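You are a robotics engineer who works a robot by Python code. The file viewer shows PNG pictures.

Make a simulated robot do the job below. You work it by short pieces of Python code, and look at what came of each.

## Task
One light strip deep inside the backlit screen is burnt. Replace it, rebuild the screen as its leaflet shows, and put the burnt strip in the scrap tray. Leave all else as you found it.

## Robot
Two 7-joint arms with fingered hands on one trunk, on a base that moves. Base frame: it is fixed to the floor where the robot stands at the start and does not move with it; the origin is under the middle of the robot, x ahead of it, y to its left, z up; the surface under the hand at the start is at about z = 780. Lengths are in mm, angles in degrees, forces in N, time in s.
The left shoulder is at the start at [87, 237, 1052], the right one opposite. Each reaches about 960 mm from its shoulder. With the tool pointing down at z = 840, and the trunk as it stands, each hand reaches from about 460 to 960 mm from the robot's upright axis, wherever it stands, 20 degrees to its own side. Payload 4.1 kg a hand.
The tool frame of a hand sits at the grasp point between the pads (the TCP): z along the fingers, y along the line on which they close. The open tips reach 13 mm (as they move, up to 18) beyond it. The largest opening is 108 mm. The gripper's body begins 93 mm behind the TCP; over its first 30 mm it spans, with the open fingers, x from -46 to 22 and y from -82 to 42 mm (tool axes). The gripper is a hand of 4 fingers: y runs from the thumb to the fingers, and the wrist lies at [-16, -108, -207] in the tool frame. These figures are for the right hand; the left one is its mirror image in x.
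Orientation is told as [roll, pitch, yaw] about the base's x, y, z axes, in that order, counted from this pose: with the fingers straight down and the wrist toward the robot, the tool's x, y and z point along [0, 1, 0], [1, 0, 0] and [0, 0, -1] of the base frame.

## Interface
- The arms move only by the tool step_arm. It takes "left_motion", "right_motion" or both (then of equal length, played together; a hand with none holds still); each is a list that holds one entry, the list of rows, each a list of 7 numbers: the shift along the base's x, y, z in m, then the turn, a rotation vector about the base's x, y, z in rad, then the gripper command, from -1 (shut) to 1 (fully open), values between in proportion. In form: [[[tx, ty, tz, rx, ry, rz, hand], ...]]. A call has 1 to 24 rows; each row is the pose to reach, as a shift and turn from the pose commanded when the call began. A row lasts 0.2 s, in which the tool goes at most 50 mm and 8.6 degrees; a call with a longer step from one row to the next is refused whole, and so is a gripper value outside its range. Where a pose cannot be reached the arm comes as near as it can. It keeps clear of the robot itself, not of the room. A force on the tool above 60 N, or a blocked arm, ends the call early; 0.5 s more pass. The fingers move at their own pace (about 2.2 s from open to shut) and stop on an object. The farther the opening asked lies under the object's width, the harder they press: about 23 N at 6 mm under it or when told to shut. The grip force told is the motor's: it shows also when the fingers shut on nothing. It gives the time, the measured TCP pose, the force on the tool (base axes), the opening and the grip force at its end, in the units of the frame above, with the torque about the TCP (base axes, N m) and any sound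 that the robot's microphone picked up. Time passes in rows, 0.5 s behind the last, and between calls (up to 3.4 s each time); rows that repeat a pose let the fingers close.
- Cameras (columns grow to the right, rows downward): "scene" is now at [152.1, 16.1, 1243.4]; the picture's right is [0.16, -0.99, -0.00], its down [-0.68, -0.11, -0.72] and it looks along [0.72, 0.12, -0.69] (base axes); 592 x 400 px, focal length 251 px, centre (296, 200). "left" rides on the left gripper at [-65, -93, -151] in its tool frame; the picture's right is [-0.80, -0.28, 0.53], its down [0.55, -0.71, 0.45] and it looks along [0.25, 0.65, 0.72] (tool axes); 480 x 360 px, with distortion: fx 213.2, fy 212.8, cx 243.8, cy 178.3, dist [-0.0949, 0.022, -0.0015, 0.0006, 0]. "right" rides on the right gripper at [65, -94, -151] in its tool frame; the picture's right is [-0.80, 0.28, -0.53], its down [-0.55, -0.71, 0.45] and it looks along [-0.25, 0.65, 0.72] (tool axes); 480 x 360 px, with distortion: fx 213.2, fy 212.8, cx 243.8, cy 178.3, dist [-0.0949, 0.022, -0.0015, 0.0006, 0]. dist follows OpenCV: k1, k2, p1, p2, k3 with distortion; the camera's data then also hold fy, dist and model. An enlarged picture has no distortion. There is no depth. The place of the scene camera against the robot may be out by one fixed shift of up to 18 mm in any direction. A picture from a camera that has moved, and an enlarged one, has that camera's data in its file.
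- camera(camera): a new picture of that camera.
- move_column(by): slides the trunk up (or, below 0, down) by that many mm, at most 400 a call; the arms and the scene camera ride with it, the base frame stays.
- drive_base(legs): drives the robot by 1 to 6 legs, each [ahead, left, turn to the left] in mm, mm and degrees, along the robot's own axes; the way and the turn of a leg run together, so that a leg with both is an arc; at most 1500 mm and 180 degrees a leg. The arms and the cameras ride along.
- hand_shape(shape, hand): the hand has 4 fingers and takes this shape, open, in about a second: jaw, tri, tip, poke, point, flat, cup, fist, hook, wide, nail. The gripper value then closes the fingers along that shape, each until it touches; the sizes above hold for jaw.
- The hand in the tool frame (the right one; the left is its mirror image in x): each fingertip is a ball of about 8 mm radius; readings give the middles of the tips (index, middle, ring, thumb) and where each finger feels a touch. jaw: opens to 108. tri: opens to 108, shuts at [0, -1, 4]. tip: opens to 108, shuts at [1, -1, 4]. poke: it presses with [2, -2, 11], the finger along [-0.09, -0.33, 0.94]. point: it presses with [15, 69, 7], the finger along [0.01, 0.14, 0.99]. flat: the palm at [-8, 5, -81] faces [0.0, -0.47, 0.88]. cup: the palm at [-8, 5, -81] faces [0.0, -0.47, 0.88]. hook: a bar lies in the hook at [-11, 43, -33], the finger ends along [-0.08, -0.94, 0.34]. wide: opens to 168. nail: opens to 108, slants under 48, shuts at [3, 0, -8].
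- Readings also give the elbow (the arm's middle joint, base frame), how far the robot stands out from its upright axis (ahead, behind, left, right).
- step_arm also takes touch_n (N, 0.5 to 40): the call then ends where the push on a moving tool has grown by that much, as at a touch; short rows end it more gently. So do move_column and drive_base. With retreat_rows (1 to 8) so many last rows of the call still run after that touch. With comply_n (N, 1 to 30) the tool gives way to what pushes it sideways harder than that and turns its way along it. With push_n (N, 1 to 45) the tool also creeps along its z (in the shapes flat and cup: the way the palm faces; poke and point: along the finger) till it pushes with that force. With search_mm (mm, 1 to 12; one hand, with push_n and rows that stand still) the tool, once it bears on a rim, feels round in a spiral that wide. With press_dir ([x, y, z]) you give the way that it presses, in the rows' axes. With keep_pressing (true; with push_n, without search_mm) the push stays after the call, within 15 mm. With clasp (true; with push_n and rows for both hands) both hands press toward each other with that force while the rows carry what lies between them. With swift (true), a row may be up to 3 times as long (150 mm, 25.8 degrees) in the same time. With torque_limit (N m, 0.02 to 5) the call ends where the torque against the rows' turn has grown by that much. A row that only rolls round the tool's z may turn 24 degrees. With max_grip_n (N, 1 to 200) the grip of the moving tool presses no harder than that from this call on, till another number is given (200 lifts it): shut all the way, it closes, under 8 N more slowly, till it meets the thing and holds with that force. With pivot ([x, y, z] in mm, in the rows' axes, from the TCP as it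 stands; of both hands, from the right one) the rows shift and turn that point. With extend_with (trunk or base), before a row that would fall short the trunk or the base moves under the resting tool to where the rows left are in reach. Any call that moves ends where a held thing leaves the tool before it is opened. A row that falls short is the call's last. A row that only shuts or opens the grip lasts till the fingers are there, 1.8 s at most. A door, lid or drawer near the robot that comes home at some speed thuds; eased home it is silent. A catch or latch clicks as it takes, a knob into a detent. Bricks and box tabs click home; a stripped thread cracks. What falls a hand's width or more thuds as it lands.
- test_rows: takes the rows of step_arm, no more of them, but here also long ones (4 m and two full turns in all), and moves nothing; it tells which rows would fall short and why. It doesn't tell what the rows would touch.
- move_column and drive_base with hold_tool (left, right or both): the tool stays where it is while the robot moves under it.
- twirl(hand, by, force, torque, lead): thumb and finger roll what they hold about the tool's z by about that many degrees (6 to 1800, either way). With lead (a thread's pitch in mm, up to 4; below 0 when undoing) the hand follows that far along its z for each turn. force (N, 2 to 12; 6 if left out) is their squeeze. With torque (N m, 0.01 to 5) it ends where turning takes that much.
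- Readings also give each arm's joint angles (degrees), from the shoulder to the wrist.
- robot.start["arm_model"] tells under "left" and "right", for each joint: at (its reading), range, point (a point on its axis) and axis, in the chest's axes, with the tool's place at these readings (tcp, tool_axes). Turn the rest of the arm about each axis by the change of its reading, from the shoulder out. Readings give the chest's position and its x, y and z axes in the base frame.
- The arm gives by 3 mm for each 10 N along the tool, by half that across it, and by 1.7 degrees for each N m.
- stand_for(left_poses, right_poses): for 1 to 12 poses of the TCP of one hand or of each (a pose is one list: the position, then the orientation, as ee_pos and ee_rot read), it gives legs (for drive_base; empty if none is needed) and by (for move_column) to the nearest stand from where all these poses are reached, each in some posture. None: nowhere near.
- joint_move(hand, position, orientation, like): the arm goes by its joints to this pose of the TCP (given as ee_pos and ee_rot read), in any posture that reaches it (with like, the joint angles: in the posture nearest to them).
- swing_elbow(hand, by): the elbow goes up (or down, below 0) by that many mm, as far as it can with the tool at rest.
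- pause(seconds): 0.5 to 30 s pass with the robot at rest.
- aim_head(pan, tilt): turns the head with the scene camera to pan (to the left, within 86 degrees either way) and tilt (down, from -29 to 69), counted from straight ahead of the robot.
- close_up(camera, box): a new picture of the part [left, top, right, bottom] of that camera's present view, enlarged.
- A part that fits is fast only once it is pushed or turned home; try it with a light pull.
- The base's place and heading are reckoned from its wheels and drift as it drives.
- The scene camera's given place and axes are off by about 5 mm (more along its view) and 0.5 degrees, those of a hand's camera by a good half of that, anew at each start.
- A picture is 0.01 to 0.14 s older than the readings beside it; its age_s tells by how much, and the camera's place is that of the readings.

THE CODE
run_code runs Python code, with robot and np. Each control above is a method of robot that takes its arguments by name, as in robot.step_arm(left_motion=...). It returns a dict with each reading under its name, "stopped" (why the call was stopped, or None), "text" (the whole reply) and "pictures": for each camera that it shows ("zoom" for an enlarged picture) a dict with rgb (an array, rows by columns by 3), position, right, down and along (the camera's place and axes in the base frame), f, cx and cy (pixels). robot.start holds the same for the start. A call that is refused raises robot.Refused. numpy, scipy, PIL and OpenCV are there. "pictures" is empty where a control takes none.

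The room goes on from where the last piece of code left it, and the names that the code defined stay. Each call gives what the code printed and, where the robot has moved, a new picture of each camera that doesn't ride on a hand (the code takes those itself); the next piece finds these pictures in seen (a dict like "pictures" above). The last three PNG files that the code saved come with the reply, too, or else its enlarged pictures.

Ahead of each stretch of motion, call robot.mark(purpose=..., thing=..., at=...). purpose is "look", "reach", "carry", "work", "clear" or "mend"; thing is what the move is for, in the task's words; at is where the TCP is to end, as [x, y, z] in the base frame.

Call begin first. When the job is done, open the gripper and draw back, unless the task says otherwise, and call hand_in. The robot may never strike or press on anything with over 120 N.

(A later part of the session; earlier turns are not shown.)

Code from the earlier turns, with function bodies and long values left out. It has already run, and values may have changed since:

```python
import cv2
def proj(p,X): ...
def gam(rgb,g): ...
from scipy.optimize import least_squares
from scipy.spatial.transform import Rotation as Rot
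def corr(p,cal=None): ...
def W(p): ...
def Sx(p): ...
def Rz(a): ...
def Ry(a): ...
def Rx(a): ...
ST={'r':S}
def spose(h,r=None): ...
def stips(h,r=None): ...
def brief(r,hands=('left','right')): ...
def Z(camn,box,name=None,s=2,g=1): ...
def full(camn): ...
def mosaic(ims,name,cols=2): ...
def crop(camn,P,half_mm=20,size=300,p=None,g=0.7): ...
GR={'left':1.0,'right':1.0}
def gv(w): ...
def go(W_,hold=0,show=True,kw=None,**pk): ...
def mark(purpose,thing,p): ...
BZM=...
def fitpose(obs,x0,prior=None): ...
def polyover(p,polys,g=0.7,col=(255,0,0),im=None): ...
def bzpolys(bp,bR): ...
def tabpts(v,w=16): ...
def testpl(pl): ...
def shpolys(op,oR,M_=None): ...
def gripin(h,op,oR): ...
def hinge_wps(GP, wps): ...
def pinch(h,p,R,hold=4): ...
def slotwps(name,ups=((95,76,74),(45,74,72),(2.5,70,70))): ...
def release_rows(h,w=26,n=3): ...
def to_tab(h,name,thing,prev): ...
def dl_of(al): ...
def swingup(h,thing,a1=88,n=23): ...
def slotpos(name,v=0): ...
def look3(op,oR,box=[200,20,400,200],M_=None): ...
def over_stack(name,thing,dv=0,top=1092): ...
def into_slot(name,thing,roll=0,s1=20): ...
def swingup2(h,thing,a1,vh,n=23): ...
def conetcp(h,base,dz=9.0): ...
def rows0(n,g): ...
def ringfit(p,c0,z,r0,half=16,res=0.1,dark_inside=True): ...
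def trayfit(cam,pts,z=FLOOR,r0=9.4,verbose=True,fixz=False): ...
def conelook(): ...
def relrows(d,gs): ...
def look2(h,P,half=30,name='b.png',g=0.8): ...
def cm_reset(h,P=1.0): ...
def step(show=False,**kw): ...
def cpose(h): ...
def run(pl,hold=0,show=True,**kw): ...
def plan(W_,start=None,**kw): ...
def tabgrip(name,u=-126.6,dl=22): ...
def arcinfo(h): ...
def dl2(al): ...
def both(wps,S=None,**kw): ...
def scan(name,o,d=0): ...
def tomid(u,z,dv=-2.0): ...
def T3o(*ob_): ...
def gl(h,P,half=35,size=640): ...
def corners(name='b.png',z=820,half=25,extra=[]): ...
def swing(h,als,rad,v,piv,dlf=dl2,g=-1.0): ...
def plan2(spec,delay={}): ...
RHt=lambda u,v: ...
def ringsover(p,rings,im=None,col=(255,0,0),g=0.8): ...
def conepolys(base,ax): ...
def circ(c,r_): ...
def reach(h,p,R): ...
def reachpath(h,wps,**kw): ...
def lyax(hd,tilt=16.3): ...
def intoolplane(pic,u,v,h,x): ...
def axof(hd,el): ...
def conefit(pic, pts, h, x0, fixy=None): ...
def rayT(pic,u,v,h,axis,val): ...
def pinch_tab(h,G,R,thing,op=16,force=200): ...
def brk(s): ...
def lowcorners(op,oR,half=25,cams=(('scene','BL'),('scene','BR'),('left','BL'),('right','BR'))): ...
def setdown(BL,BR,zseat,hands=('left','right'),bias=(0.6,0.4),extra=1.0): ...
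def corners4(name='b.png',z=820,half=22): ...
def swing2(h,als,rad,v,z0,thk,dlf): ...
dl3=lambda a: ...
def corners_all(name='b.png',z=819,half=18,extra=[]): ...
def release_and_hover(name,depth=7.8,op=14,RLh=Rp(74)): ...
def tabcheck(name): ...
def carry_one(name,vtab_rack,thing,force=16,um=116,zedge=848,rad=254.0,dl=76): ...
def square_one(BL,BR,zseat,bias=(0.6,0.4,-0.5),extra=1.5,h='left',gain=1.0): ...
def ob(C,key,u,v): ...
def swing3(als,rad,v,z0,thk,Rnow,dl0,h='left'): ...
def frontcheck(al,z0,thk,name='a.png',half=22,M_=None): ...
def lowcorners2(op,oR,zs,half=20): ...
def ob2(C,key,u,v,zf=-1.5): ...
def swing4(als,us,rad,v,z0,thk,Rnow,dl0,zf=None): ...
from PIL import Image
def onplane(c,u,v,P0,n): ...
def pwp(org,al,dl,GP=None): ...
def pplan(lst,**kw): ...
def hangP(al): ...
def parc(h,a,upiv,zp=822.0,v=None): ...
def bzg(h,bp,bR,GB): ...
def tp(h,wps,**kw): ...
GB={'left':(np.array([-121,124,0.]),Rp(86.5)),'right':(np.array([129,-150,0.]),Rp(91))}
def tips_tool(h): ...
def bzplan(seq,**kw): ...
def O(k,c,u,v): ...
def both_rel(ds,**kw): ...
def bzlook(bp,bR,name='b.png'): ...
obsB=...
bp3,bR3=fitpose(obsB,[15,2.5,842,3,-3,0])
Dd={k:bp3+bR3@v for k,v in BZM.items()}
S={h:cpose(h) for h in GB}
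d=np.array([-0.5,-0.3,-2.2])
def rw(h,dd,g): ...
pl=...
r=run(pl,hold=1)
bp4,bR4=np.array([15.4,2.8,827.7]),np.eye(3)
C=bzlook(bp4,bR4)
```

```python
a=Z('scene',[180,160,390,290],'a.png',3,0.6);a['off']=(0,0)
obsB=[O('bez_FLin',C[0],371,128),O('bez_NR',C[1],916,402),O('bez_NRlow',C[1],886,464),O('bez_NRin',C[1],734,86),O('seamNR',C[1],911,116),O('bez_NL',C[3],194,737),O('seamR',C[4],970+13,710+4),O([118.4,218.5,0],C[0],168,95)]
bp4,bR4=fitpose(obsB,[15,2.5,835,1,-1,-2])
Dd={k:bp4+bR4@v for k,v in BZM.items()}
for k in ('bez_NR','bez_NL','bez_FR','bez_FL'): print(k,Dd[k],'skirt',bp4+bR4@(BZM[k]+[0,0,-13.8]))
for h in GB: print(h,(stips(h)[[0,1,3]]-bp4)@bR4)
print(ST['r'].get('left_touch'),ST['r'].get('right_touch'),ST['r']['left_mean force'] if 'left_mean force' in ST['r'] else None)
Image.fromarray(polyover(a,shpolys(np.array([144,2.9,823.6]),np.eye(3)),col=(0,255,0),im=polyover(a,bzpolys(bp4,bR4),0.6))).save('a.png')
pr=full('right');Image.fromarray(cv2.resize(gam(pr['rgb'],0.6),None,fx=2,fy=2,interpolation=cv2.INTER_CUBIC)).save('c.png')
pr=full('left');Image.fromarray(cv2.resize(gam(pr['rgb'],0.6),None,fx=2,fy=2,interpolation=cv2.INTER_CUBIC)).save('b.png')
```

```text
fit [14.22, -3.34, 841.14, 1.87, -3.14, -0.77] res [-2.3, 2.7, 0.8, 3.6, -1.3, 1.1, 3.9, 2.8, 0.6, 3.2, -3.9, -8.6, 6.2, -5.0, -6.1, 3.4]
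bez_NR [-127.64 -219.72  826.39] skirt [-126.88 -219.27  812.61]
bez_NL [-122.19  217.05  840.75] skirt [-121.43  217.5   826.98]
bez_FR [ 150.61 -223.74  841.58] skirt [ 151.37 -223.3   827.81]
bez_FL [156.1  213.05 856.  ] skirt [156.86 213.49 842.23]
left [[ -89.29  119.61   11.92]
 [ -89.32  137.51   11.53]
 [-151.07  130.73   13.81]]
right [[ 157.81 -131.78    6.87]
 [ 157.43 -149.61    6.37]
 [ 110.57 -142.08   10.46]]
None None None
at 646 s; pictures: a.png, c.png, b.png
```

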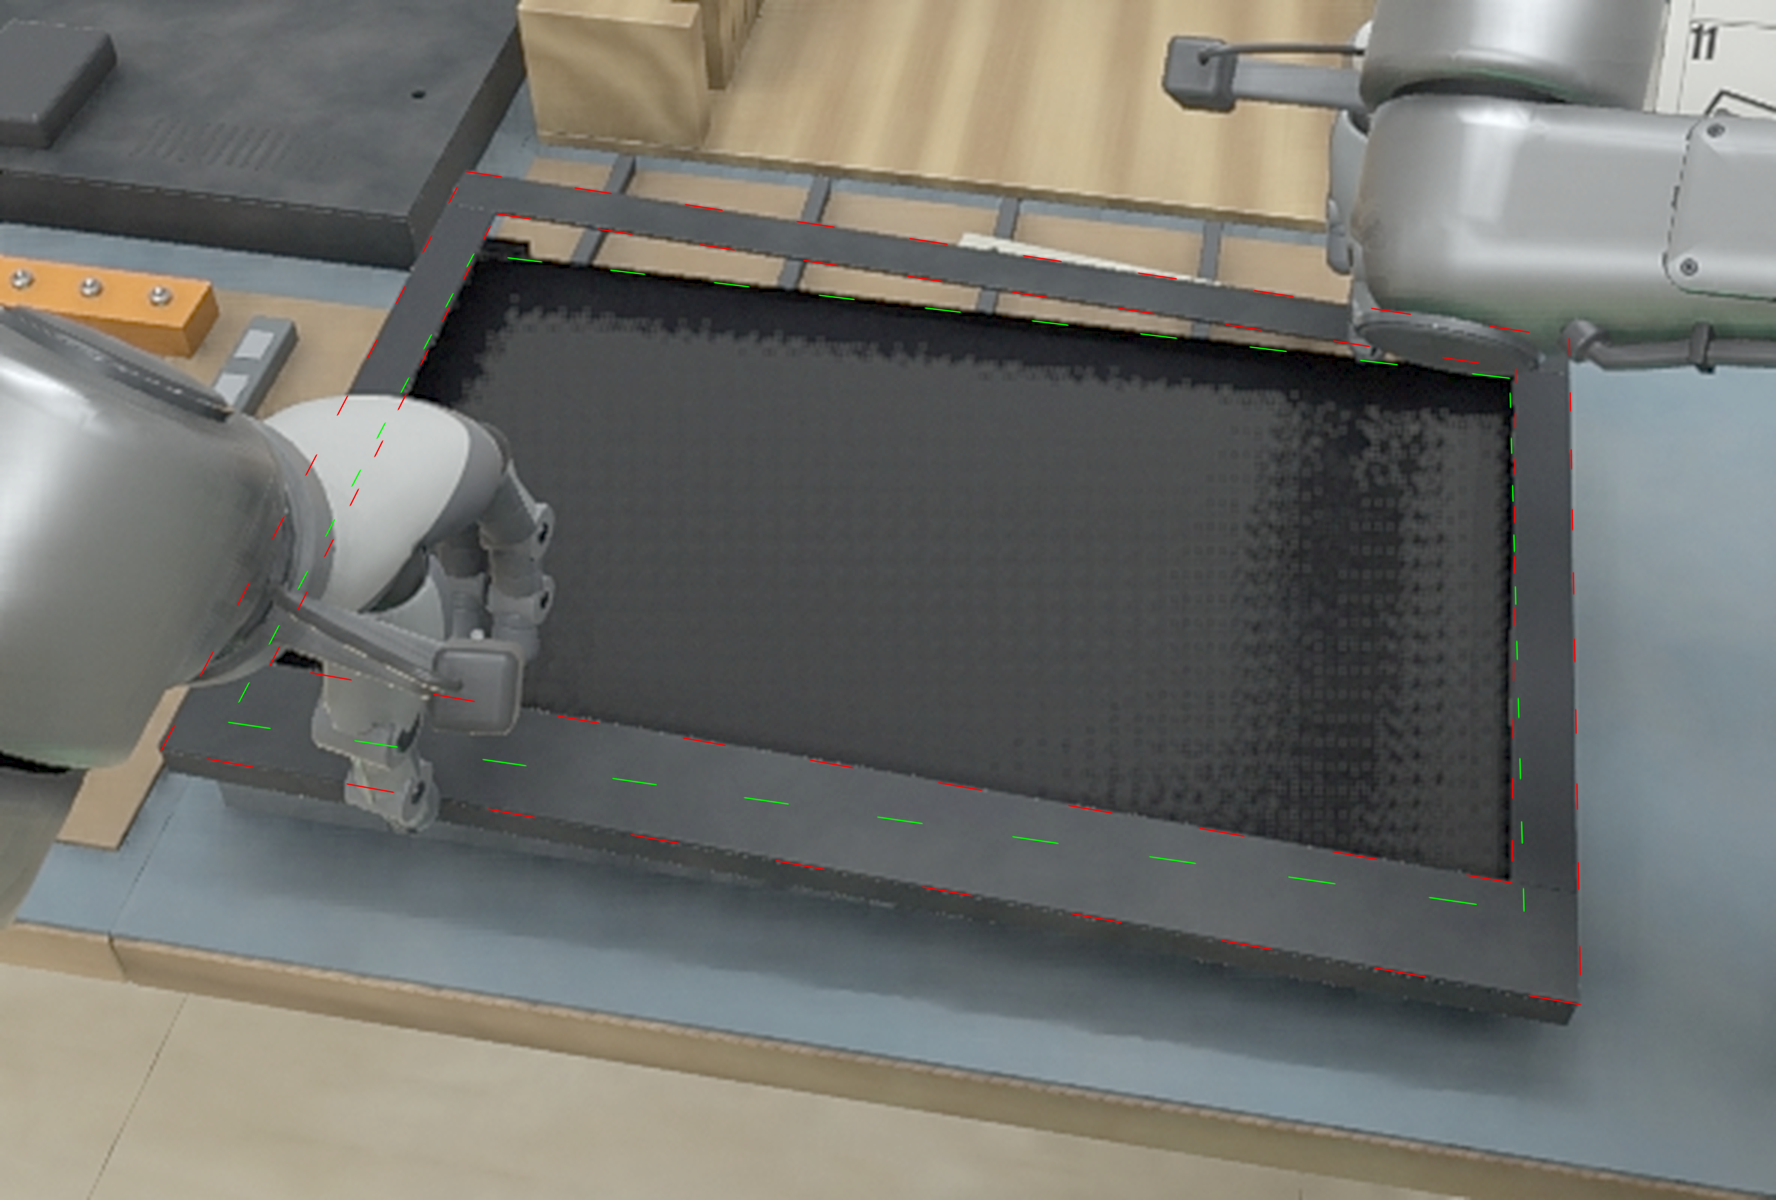

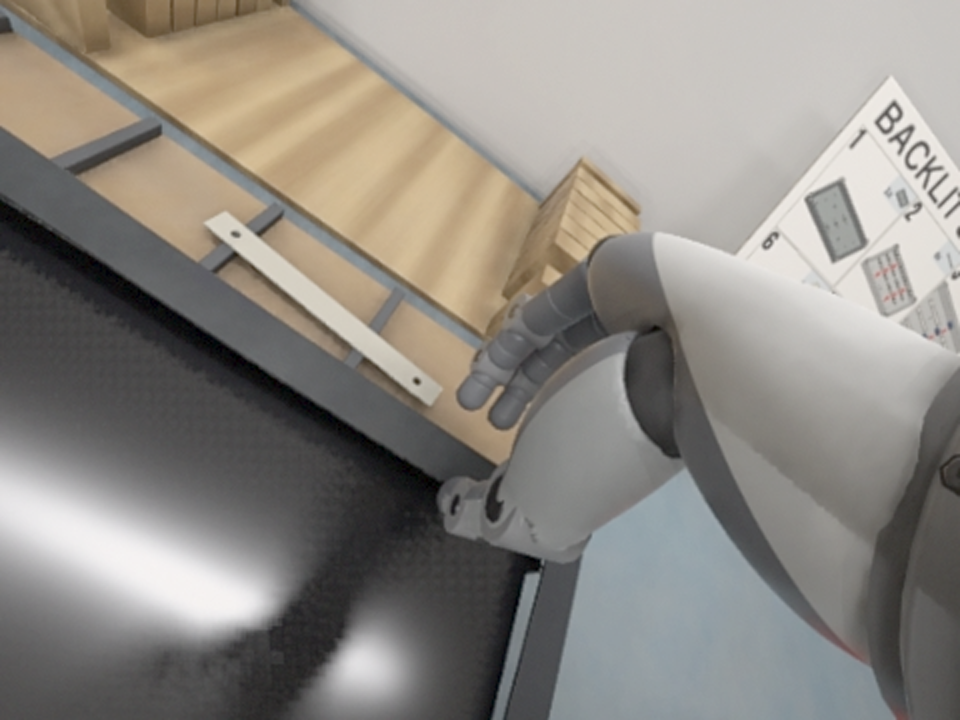

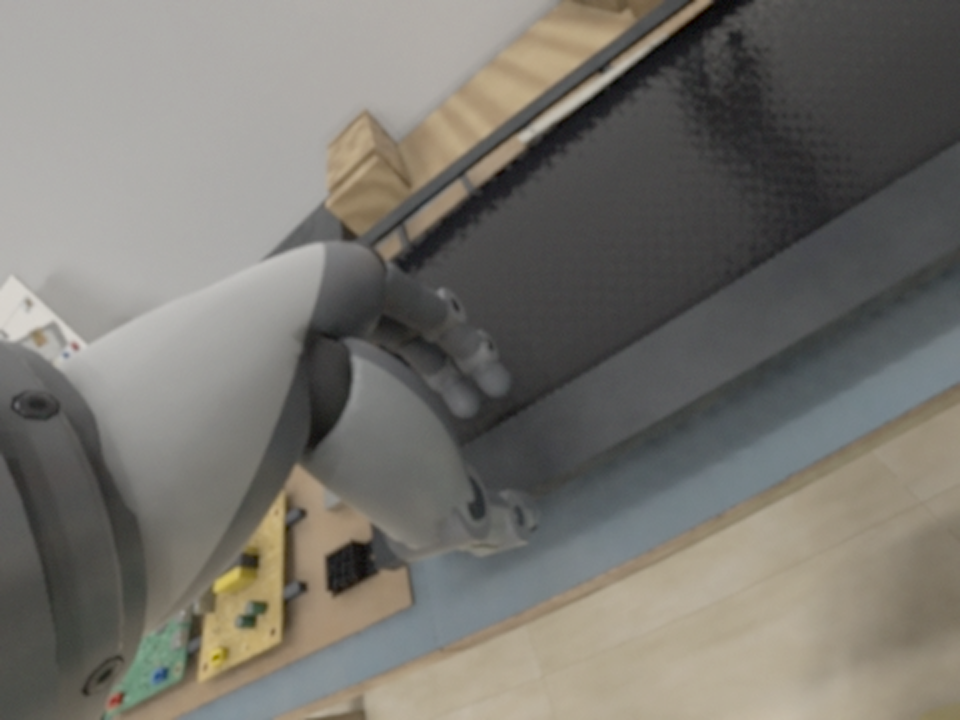

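```python
ims=[];C={}
for i,(cam,P,hf) in enumerate((('scene',Dd['bez_FL']+[-10,-10,0],25),('scene',Dd['bez_NL']+[5,-10,-5],25),('left',Dd['bez_FL']+[-10,-10,0],30),('scene',(144,200,824),20),('right',(125,-208,826),22),('left',(144,150,824),40))):
    o=crop(cam,np.array(P,float),hf,520)
    if o is None: ims.append(np.zeros((520,520,3),np.uint8));continue
    o['off']=((i%3)*520,(i//3)*520);C[i]=o;im=polyover(o,bzpolys(bp4,bR4),0.5);ims.append(polyover(o,shpolys(np.array([143.4,2.5,823.6]),np.eye(3)),col=(0,255,0),im=im))
mosaic(ims,'b.png',3)
obs_old=obsB
```

```text
at 646 s; pictures: b.png
```

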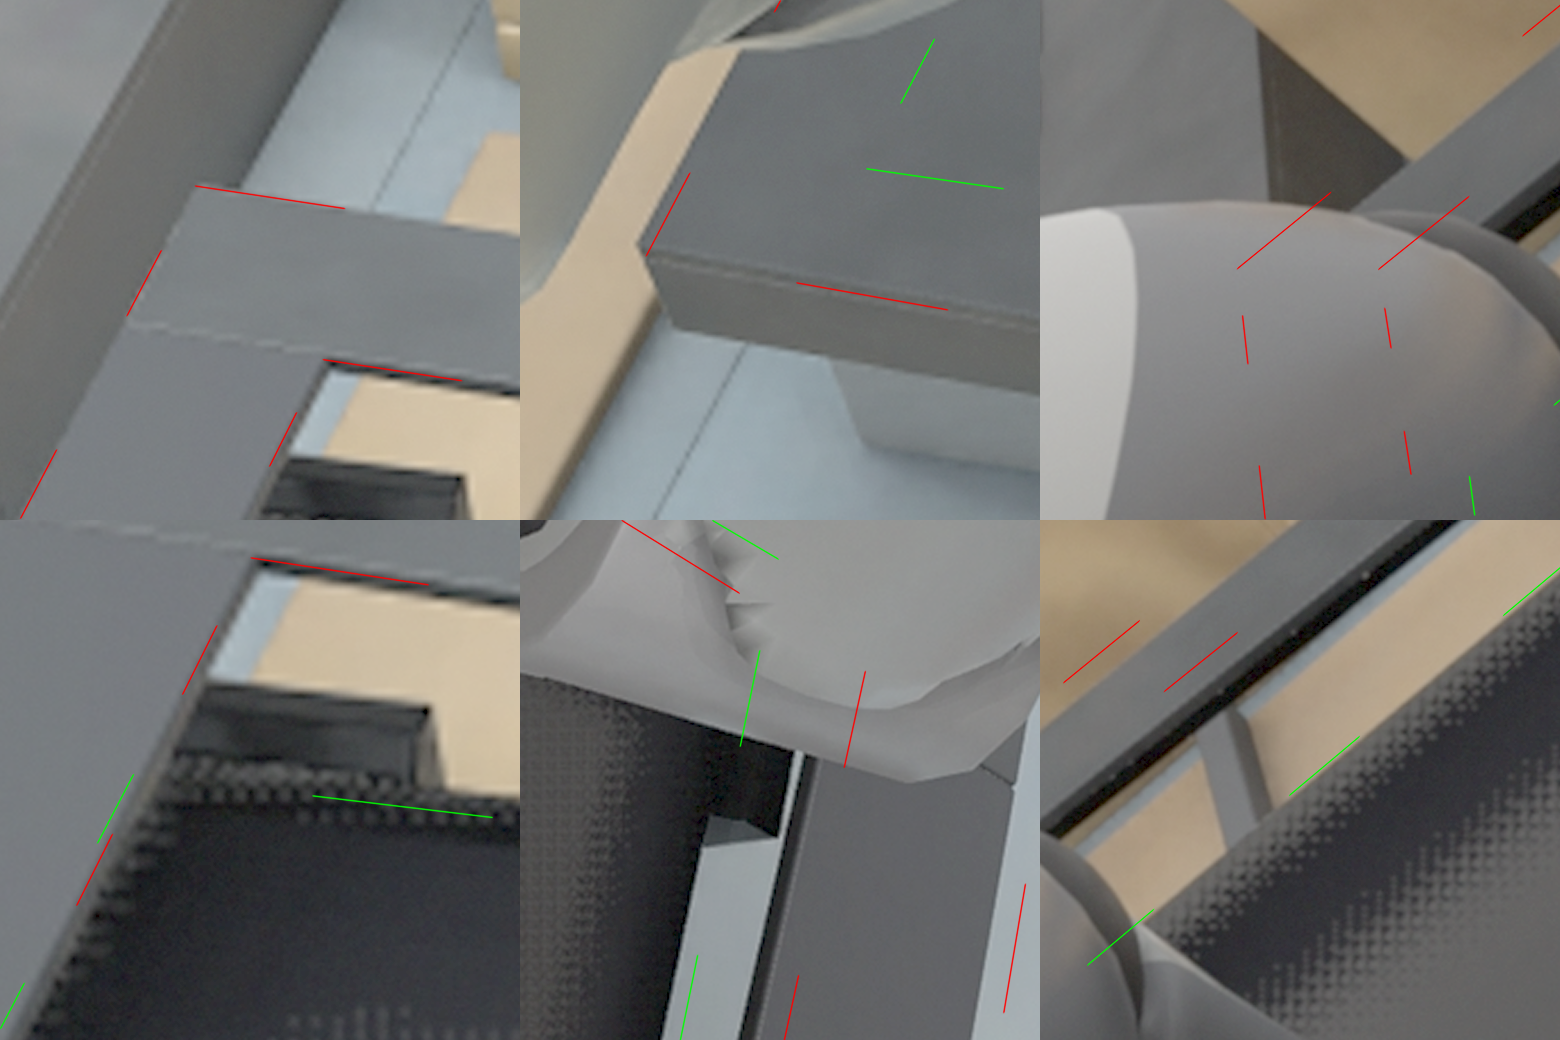

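```python
sc=[o for o in obs_old if np.linalg.norm(Sx(o[1]['position'])[2]-1243)<60]+[O('bez_FL',C[0],195,184),O('bez_FLin',C[0],327,359),O('bez_NL',C[1],637,243),O([-139.4,218.5,-13.8],C[1],675,330)]
ot=[o for o in obs_old if np.linalg.norm(Sx(o[1]['position'])[2]-1243)>=60]
def f(x,w):
    R=Rot.from_rotvec(np.radians(x[3:])).as_matrix();r=[]
    for M_,p,u,v in sc: r+=list(proj(corr(p),W(x[:3]+[0.6,0.4,0]+R@M_))[0]-[u,v])
    for M_,p,u,v in ot: r+=list(0.3*(proj(corr(p),W(x[:3]+R@M_))[0]-[u,v]))
    for M_,z in(([138,-185,-13.8],825),([-88,217,-13.8],825),([-118,-206,0],827.6)): r.append(w*((x[:3]+R@np.array(M_))[2]-z))
    return np.array(r)
for w in(0,3,20):
    s=least_squares(f,np.array([14,-3,840,1.5,-3,-0.8]),args=(w,));print(w,np.round(s.x,2),np.round(s.fun,1))
    R=Rot.from_rotvec(np.radians(s.x[3:])).as_matrix()
    print([np.round(s.x[:3]+R@BZM[k],1).tolist() for k in('bez_NR','bez_NL','bez_FR','bez_FL')])
    if w==3: bp4,bR4=s.x[:3].copy(),R
```

```text
0 [ 13.83  -3.19 841.54   1.72  -2.96  -0.92] [ 1.3  1.1 -3.8 -1.1  2.7  2.9 -0.3 -3.7  0.1  1.8 -0.1  1.3 -0.7  0.7
  0.8  1.  -0.   1.1 -3.1 -2.6  2.9  1.  -0.9  2.   0.   0.   0. ]
[[-128.6, -219.2, 827.8], [-122.0, 217.5, 841.0], [149.6, -223.9, 842.1], [156.3, 212.9, 855.4]]
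3 [ 14.67  -2.6  840.02   1.8   -3.07  -0.96] [ 1.4  2.4 -4.   0.5  4.4  2.9  1.2 -4.2  0.   2.2 -3.3  2.2 -3.9  1.4
 -1.9  2.  -3.   2.2 -1.4 -4.5 -0.7 -1.  -0.9  2.4  8.1 10.4 -1.3]
[[-127.9, -218.5, 825.7], [-121.0, 218.2, 839.6], [150.3, -223.4, 840.5], [157.3, 213.3, 854.4]]
20 [ 16.86  -0.97 837.8    1.45  -2.69  -1.09] [  4.3  19.8  -2.8  15.4   4.4  -5.7   1.5 -12.2   0.4   6.8  -8.6  -2.4
  -8.8  -2.8  -6.9  -1.8  -8.   -1.7  -0.4  -9.9  -5.6  -6.3  -0.    7.2
  14.3   9.8 -12.3]
[[-126.3, -216.6, 825.7], [-118.3, 220.2, 836.9], [152.0, -222.1, 838.7], [160.1, 214.7, 850.0]]
at 646 s; pictures: none, as the robot has not moved
```

```python
s=least_squares(f,np.array([14,-3,840,1.5,-3,-0.8]),args=(1.0,));bp4,bR4=s.x[:3].copy(),Rot.from_rotvec(np.radians(s.x[3:])).as_matrix();print(s.x)
pl={}
for h,uc,g in(('left',-121.0,gv(50)),('right',128.9,gv(36))):
    T=(stips(h)[[0,1,3]]-bp4)@bR4;fm=T[:2].mean(0);th=T[2];zin=fm[2] if h=='left' else th[2]
    d=bR4@np.array([uc-(fm[0]+th[0])/2,0,-2.2-zin]);print(h,T,d)
    p=0.6*spose(h)[0]+0.4*cpose(h)[0];R=cpose(h)[1];p=spose(h)[0]
    pl[h]=[(p+d*[0.8,0.8,0.15],R,g),(p+d*[1,1,0.55],R,g),(p+d*[1,1,0.9],R,g),(p+d,R,g)]
mark('mend','bezel of the screen',pl['right'][-1][0])
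r=run(pl,hold=1,touch_n=4)
for h in GB: print(h,(stips(h)[[0,1,3]]-bp4)@bR4)
ims=[gl('left',bp4+bR4@np.array([-121,128,0.]),45),gl('right',bp4+bR4@np.array([129,-141,0.]),45),gl('scene',bp4+bR4@np.array([-121,128,0.]),45),gl('scene',bp4+bR4@np.array([129,-141,0.]),45)];mosaic(ims,'a.png',2)
```

```text
[ 13.97  -3.11 841.22   1.76  -2.98  -0.91]
left [[ -89.38  119.13   11.81]
 [ -89.45  137.03   11.46]
 [-151.19  130.1    13.55]] [  0.03   0.43 -13.85]
right [[ 158.37 -131.62    6.98]
 [ 158.03 -149.45    6.45]
 [ 111.14 -142.05   10.42]] [ -5.1    0.48 -12.89]
t 647.4 stopped: None
  left S [-106.14  126.6   840.4 ] F [ 0.   -0.32 -0.1 ] T [0.03, -0.01, 0.03] open 48.9 grip 0.0 q [68, 71, -107, 135, 12, -65, 109]
  right S [ 140.12 -147.32  840.9 ] F [-0.25  0.19 -1.2 ] T [0.03, 0.0, 0.02] open 36.3 grip 0.0 q [74, 31, -88, 82, 41, -61, 85]
   left joints allow a turn about the tool's z of [360.0, -80.0]
   right joints allow a turn about the tool's z of [80.0, -40.0]
   err left [-1.45 -0.29 -0.85] cmd err [-0.56 -0.11 -0.33] [-0.0, 0.0, -0.1]
   err right [-1.31 -1.46 -1.91] cmd err [-0.52 -0.58 -0.76] [-0.1, 0.1, -0.0]
left [[ -88.96  118.3    -2.45]
 [ -89.23  137.39   -3.23]
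 [-156.26  129.67   -0.58]]
right [[ 152.76 -132.47   -8.48]
 [ 153.6  -152.05   -7.88]
 [ 102.23 -144.5    -3.33]]
at 647 s; pictures: scene, a.png
```

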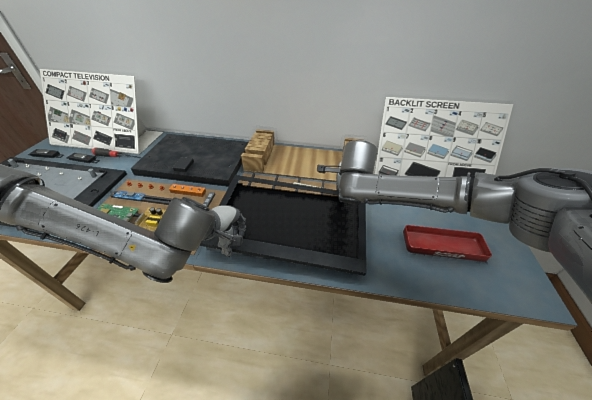

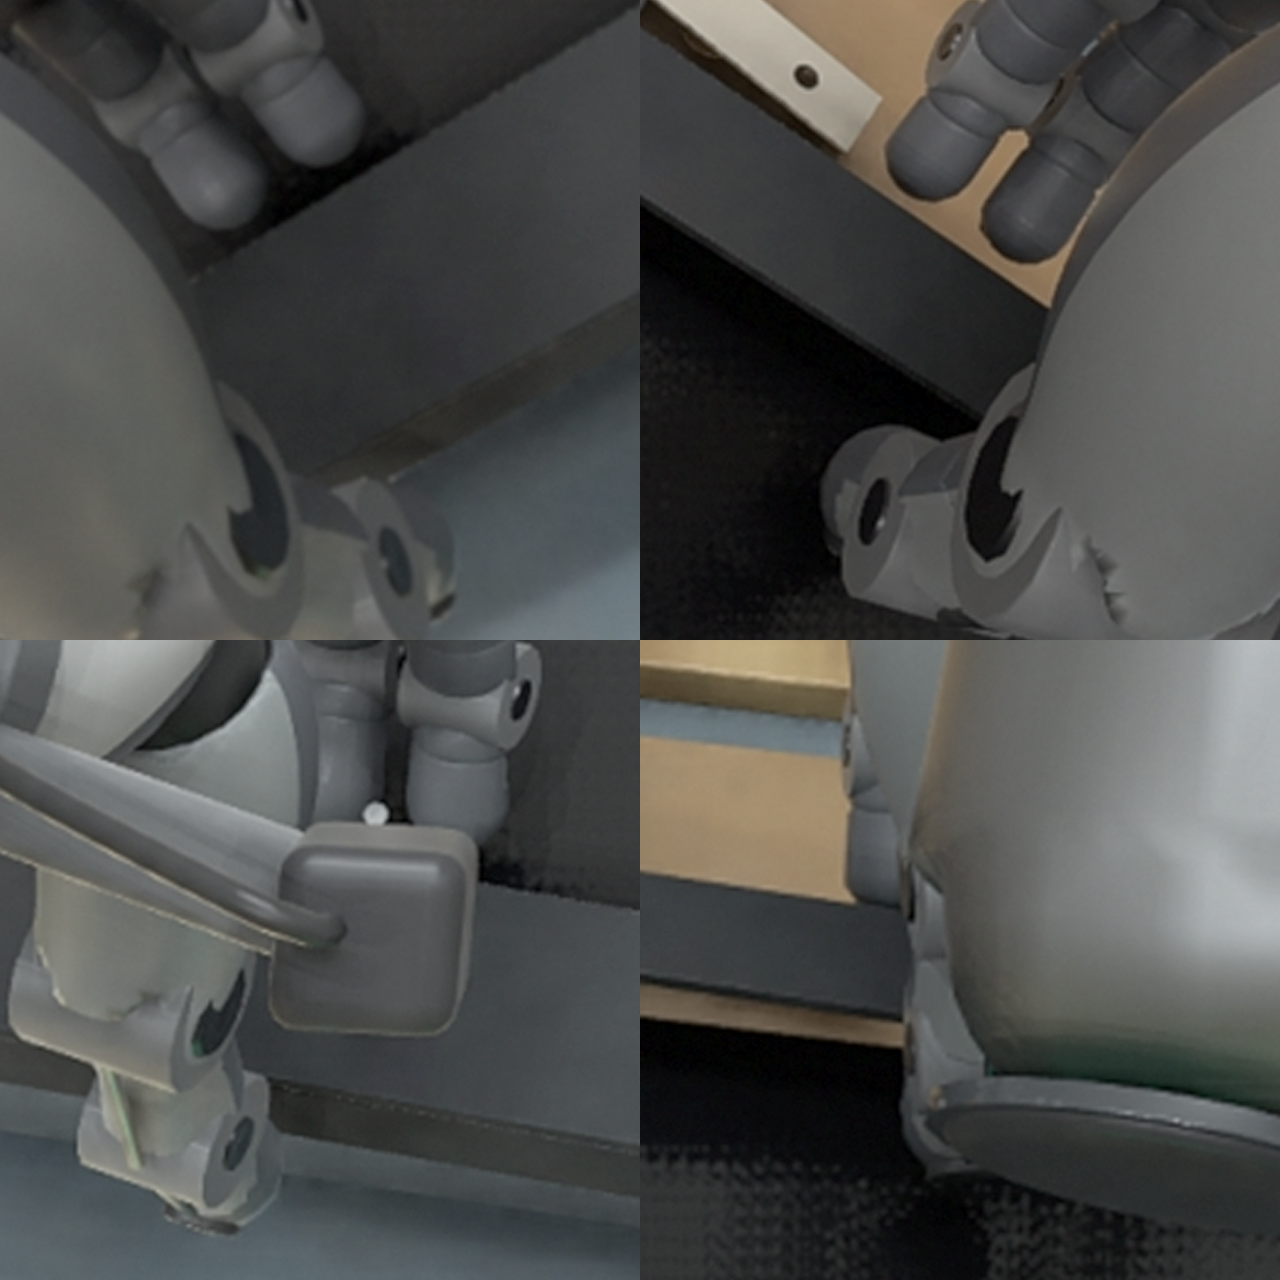

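```python
r=step(False,left_motion=rows0(2,-1),right_motion=rows0(2,-1),max_grip_n=6);brief(r,('left','right'))
for h in GB: print(h,stips(h)[[0,1,3]],(stips(h)[[0,1,3]]-bp4)@bR4)
C=bzlook(bp4,bR4)
```

```text
t 649.1 stopped: None
  left S [-106.04  126.57  840.5 ] F [-0.21 -0.67  0.1 ] T [-0.03, -0.0, -0.01] open 32.9 grip 5.6 q [68, 71, -107, 135, 12, -65, 109]
  right S [ 140.19 -147.44  840.7 ] F [ 0.11 -1.61 -0.5 ] T [-0.06, -0.0, 0.01] open 17.8 grip 6.1 q [74, 31, -88, 82, 41, -61, 85]
   left_mean force [-0.29, 0.05, 0.26]
   left_touch [[-9.8, 18.8, 3.5], [8.1, 17.7, 3.2], None, [2.1, -19.2, 5.2]]
   right_mean force [0.04, -0.29, 0.31]
   right_touch [[9.7, 10.1, 4.5], [-9.1, 7.9, 5.0], None, [-2.2, -11.7, 2.4]]
   left joints allow a turn about the tool's z of [360.0, -80.0]
   right joints allow a turn about the tool's z of [80.0, -40.0]
left [[ -81.92  115.43  836.93]
 [ -81.37  135.73  837.15]
 [-130.65  128.31  836.55]] [[ -97.95  116.89   -2.88]
 [ -97.74  137.19   -3.3 ]
 [-146.86  129.01   -1.1 ]]
right [[ 155.3  -138.14  837.39]
 [ 154.53 -157.44  836.32]
 [ 122.52 -147.66  836.58]] [[ 143.19 -132.92   -7.09]
 [ 142.68 -152.26   -7.54]
 [ 110.57 -142.96   -5.91]]
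at 649 s; pictures: scene, b.png
```

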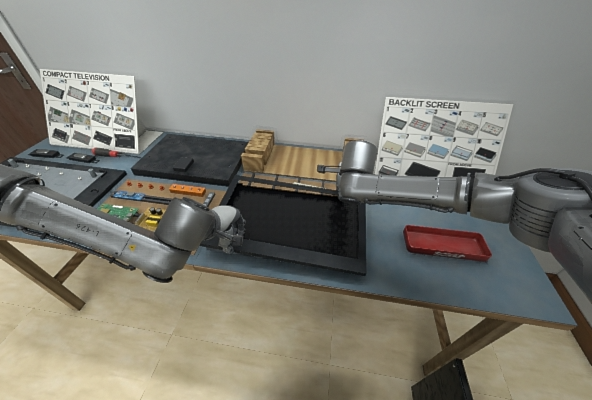

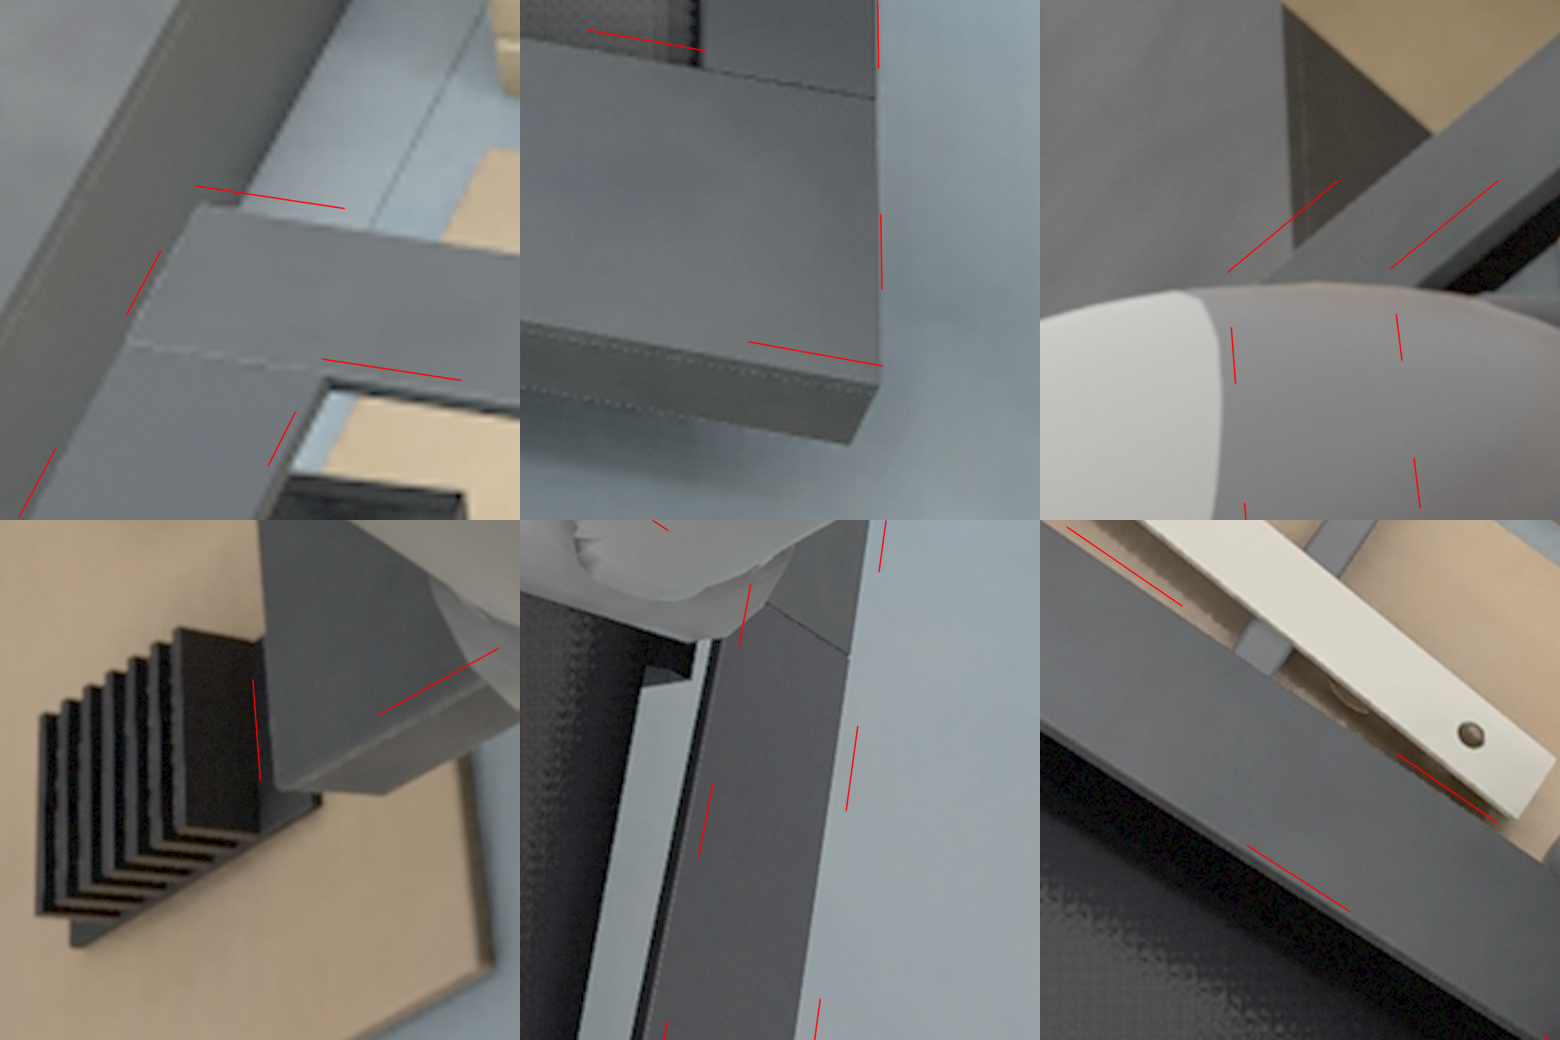

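```python
sc=[O('bez_FL',C[0],197,205),O('bez_FLin',C[0],329,378),O('bez_NR',C[1],880,384),O('bez_NRlow',C[1],849,444),O('bez_NRin',C[1],701,67),O('seamNR',C[1],875,99),O([118.4,218.5,0],C[0],128,340)]
ot=[O('bez_NL',C[3],276,790),O('seamR',C[4],849+13,657-4)]
for w in(0,3):
    s=least_squares(f,np.array([14,-3,840,1.5,-3,-0.8]),args=(w,));print(w,np.round(s.x,2),np.round(s.fun,1))
    R=Rot.from_rotvec(np.radians(s.x[3:])).as_matrix()
    print([np.round(s.x[:3]+R@BZM[k],1).tolist() for k in('bez_NR','bez_NL','bez_FR','bez_FL')])
    bp5,bR5=s.x[:3].copy(),R
    for h in GB:
        T=stips(h)[[0,1,3]];m=(T[:2].mean(0)+T[2])/2;q=(m-bp5)@bR5;print(h,q,'->',np.array([15.2,2.5,0])+q*[1,1,0]-m*[1,1,0])
```

```text
0 [ 13.16  -3.91 838.59   1.97  -3.02  -0.9 ] [ 3.2 -2.8 -1.5 -1.8 -0.3 -0.6 -1.3 -1.7  1.9  1.   0.3 -0.2 -2.3  4.1
  2.  -0.6 -3.6  5.5  0.   0.  -0. ]
[[-129.2, -220.0, 823.8], [-122.8, 216.8, 838.9], [149.1, -224.6, 838.4], [155.5, 212.2, 853.5]]
left [-121.39  128.94    0.1 ] -> [-0.04  4.49  0.  ]
right [ 127.65 -141.93   -3.65] -> [4.14 8.29 0.  ]
3 [ 13.05  -3.82 838.75   1.83  -3.11  -0.94] [ 3.7 -2.1 -1.2 -1.2 -1.  -0.8 -1.8 -1.9  1.3  0.5 -0.  -0.8 -1.9  5.
  2.8 -0.4 -2.1  6.1  4.3  6.8 -5.6]
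[[-129.5, -219.8, 824.2], [-122.7, 217.0, 838.3], [148.8, -224.6, 839.2], [155.6, 212.1, 853.4]]
left [-121.38  128.75    0.43] -> [-0.03  4.31  0.  ]
right [ 127.85 -141.92   -4.35] -> [4.33 8.31 0.  ]
at 649 s; pictures: none, as the robot has not moved
```

```python
S={h:cpose(h) for h in GB};Wp={}
for h,d,dz in(('left',np.array([0,4.4,0.4]),-4.8),('right',np.array([4.3,8.3,0.4]),-2.9)):
    R=Rz(0.9)@S[h][1];Wp[h]=[(S[h][0]+d,R,-1.0),(S[h][0]+d+[0,0,dz],R,-1.0)]
mark('mend','bezel of the screen',Wp['right'][-1][0])
r=go(Wp,step=2.5,blend=0.6,ramp=1,hold=2,kw=dict(touch_n=4))
for h in GB: print(h,stips(h)[[0,1,3]])
bp6,bR6=np.array([15.8,2.9,835.]),Rx(1.2)@Ry(-2.2)
C=bzlook(bp6,bR6)
```

```text
t 651.4 stopped: None
  left S [-104.05  129.82  836.  ] F [-1.56  0.71  0.7 ] T [0.01, 0.05, 0.02] open 33.0 grip 5.3 q [67, 71, -107, 135, 12, -65, 109]
  right S [ 144.57 -139.4   838.7 ] F [ 1.47 -1.31 -0.1 ] T [0.02, -0.01, 0.0] open 17.5 grip 6.1 q [74, 29, -88, 80, 42, -60, 84]
   left_mean force [-1.52, 1.14, -0.07]
   left_touch [[-10.4, 17.1, 3.5], [9.1, 16.9, 3.6], None, [2.2, -20.4, 5.3]]
   right_mean force [1.49, -0.88, 0.07]
   right_touch [[9.2, 10.2, 4.2], [-9.0, 8.9, 4.6], None, [-1.1, -11.0, 2.1]]
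   left joints allow a turn about the tool's z of [360.0, -80.0]
   right joints allow a turn about the tool's z of [70.0, -40.0]
   err left [ 1.42 -1.3  -0.4 ] cmd err [ 0.26 -0.24 -0.07] [-0.0, 0.2, -0.2]
   err right [-0.45 -0.98 -0.48] cmd err [-0.07 -0.16 -0.08] [0.2, 0.1, 0.0]
left [[ -81.11  119.75  832.22]
 [ -80.39  138.87  832.14]
 [-130.02  132.34  832.41]]
right [[ 159.53 -129.84  835.4 ]
 [ 159.05 -149.15  834.26]
 [ 126.89 -139.88  834.61]]
at 651 s; pictures: scene, b.png
```

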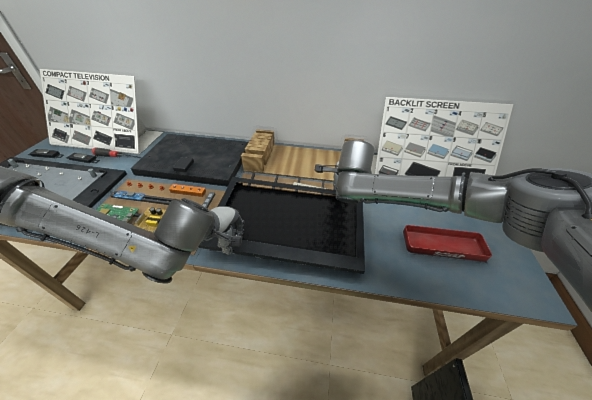

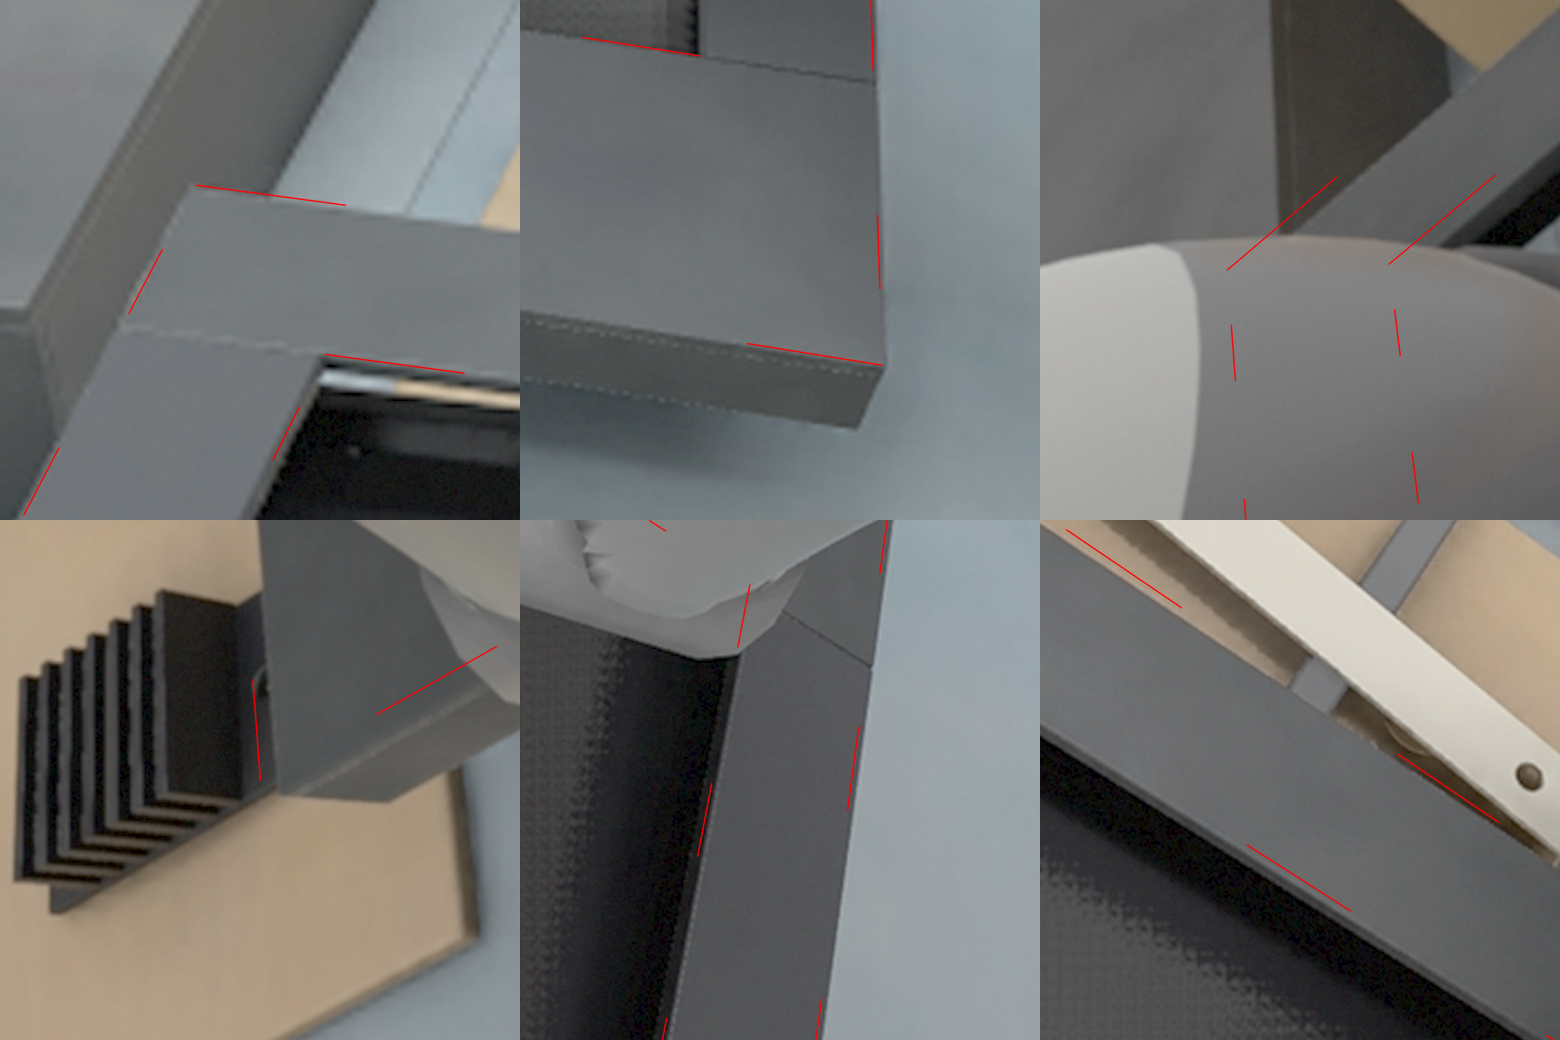

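```python
S={h:cpose(h) for h in GB}
def rw(h,dd,g): return (S[h][0]+np.array(dd,float),S[h][1],g)
pl={h:[rw(h,[0,0,0],g),rw(h,[0,0,0.5],g),rw(h,[0,0,1],g),rw(h,[0,0,5],g),rw(h,[0,0,z-3],g),rw(h,[0,0,z],g)] for h,g,z in(('left',gv(46),14),('right',gv(30),11))}
mark('clear','bezel of the screen',pl['right'][-1][0])
r=run(pl,hold=0,max_grip_n=200)
print([l for l in r['text'].split('\n') if 'sound' in l or 'heard' in l])
bp6,bR6=np.array([15.6,2.9,827.7]),np.eye(3)
C=bzlook(bp6,bR6)
a=Z('scene',[180,160,390,290],'a.png',3,0.6);Image.fromarray(polyover(a,bzpolys(bp6,bR6),0.6)).save('a.png')
```

```text
t 654.1 stopped: None
  left S [-104.65  129.59  850.  ] F [-0.1   0.03 -0.7 ] T [0.03, 0.02, -0.01] open 45.6 grip 0.1 q [68, 72, -106, 136, 14, -65, 108]
  right S [ 146.06 -137.04  850.1 ] F [-0.25 -0.76 -0.2 ] T [0.01, -0.01, 0.0] open 29.5 grip 0.0 q [75, 30, -88, 81, 42, -60, 84]
   left joints allow a turn about the tool's z of [360.0, -80.0]
   right joints allow a turn about the tool's z of [70.0, -40.0]
   err left [ 0.56 -1.29 -0.33] cmd err [ 0.12 -0.28 -0.07] [-0.1, -0.1, -0.0]
   err right [1.12 1.53 0.  ] cmd err [0.26 0.35 0.  ] [0.0, 0.0, 0.0]
[]
at 654 s; pictures: scene, b.png, a.png
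```

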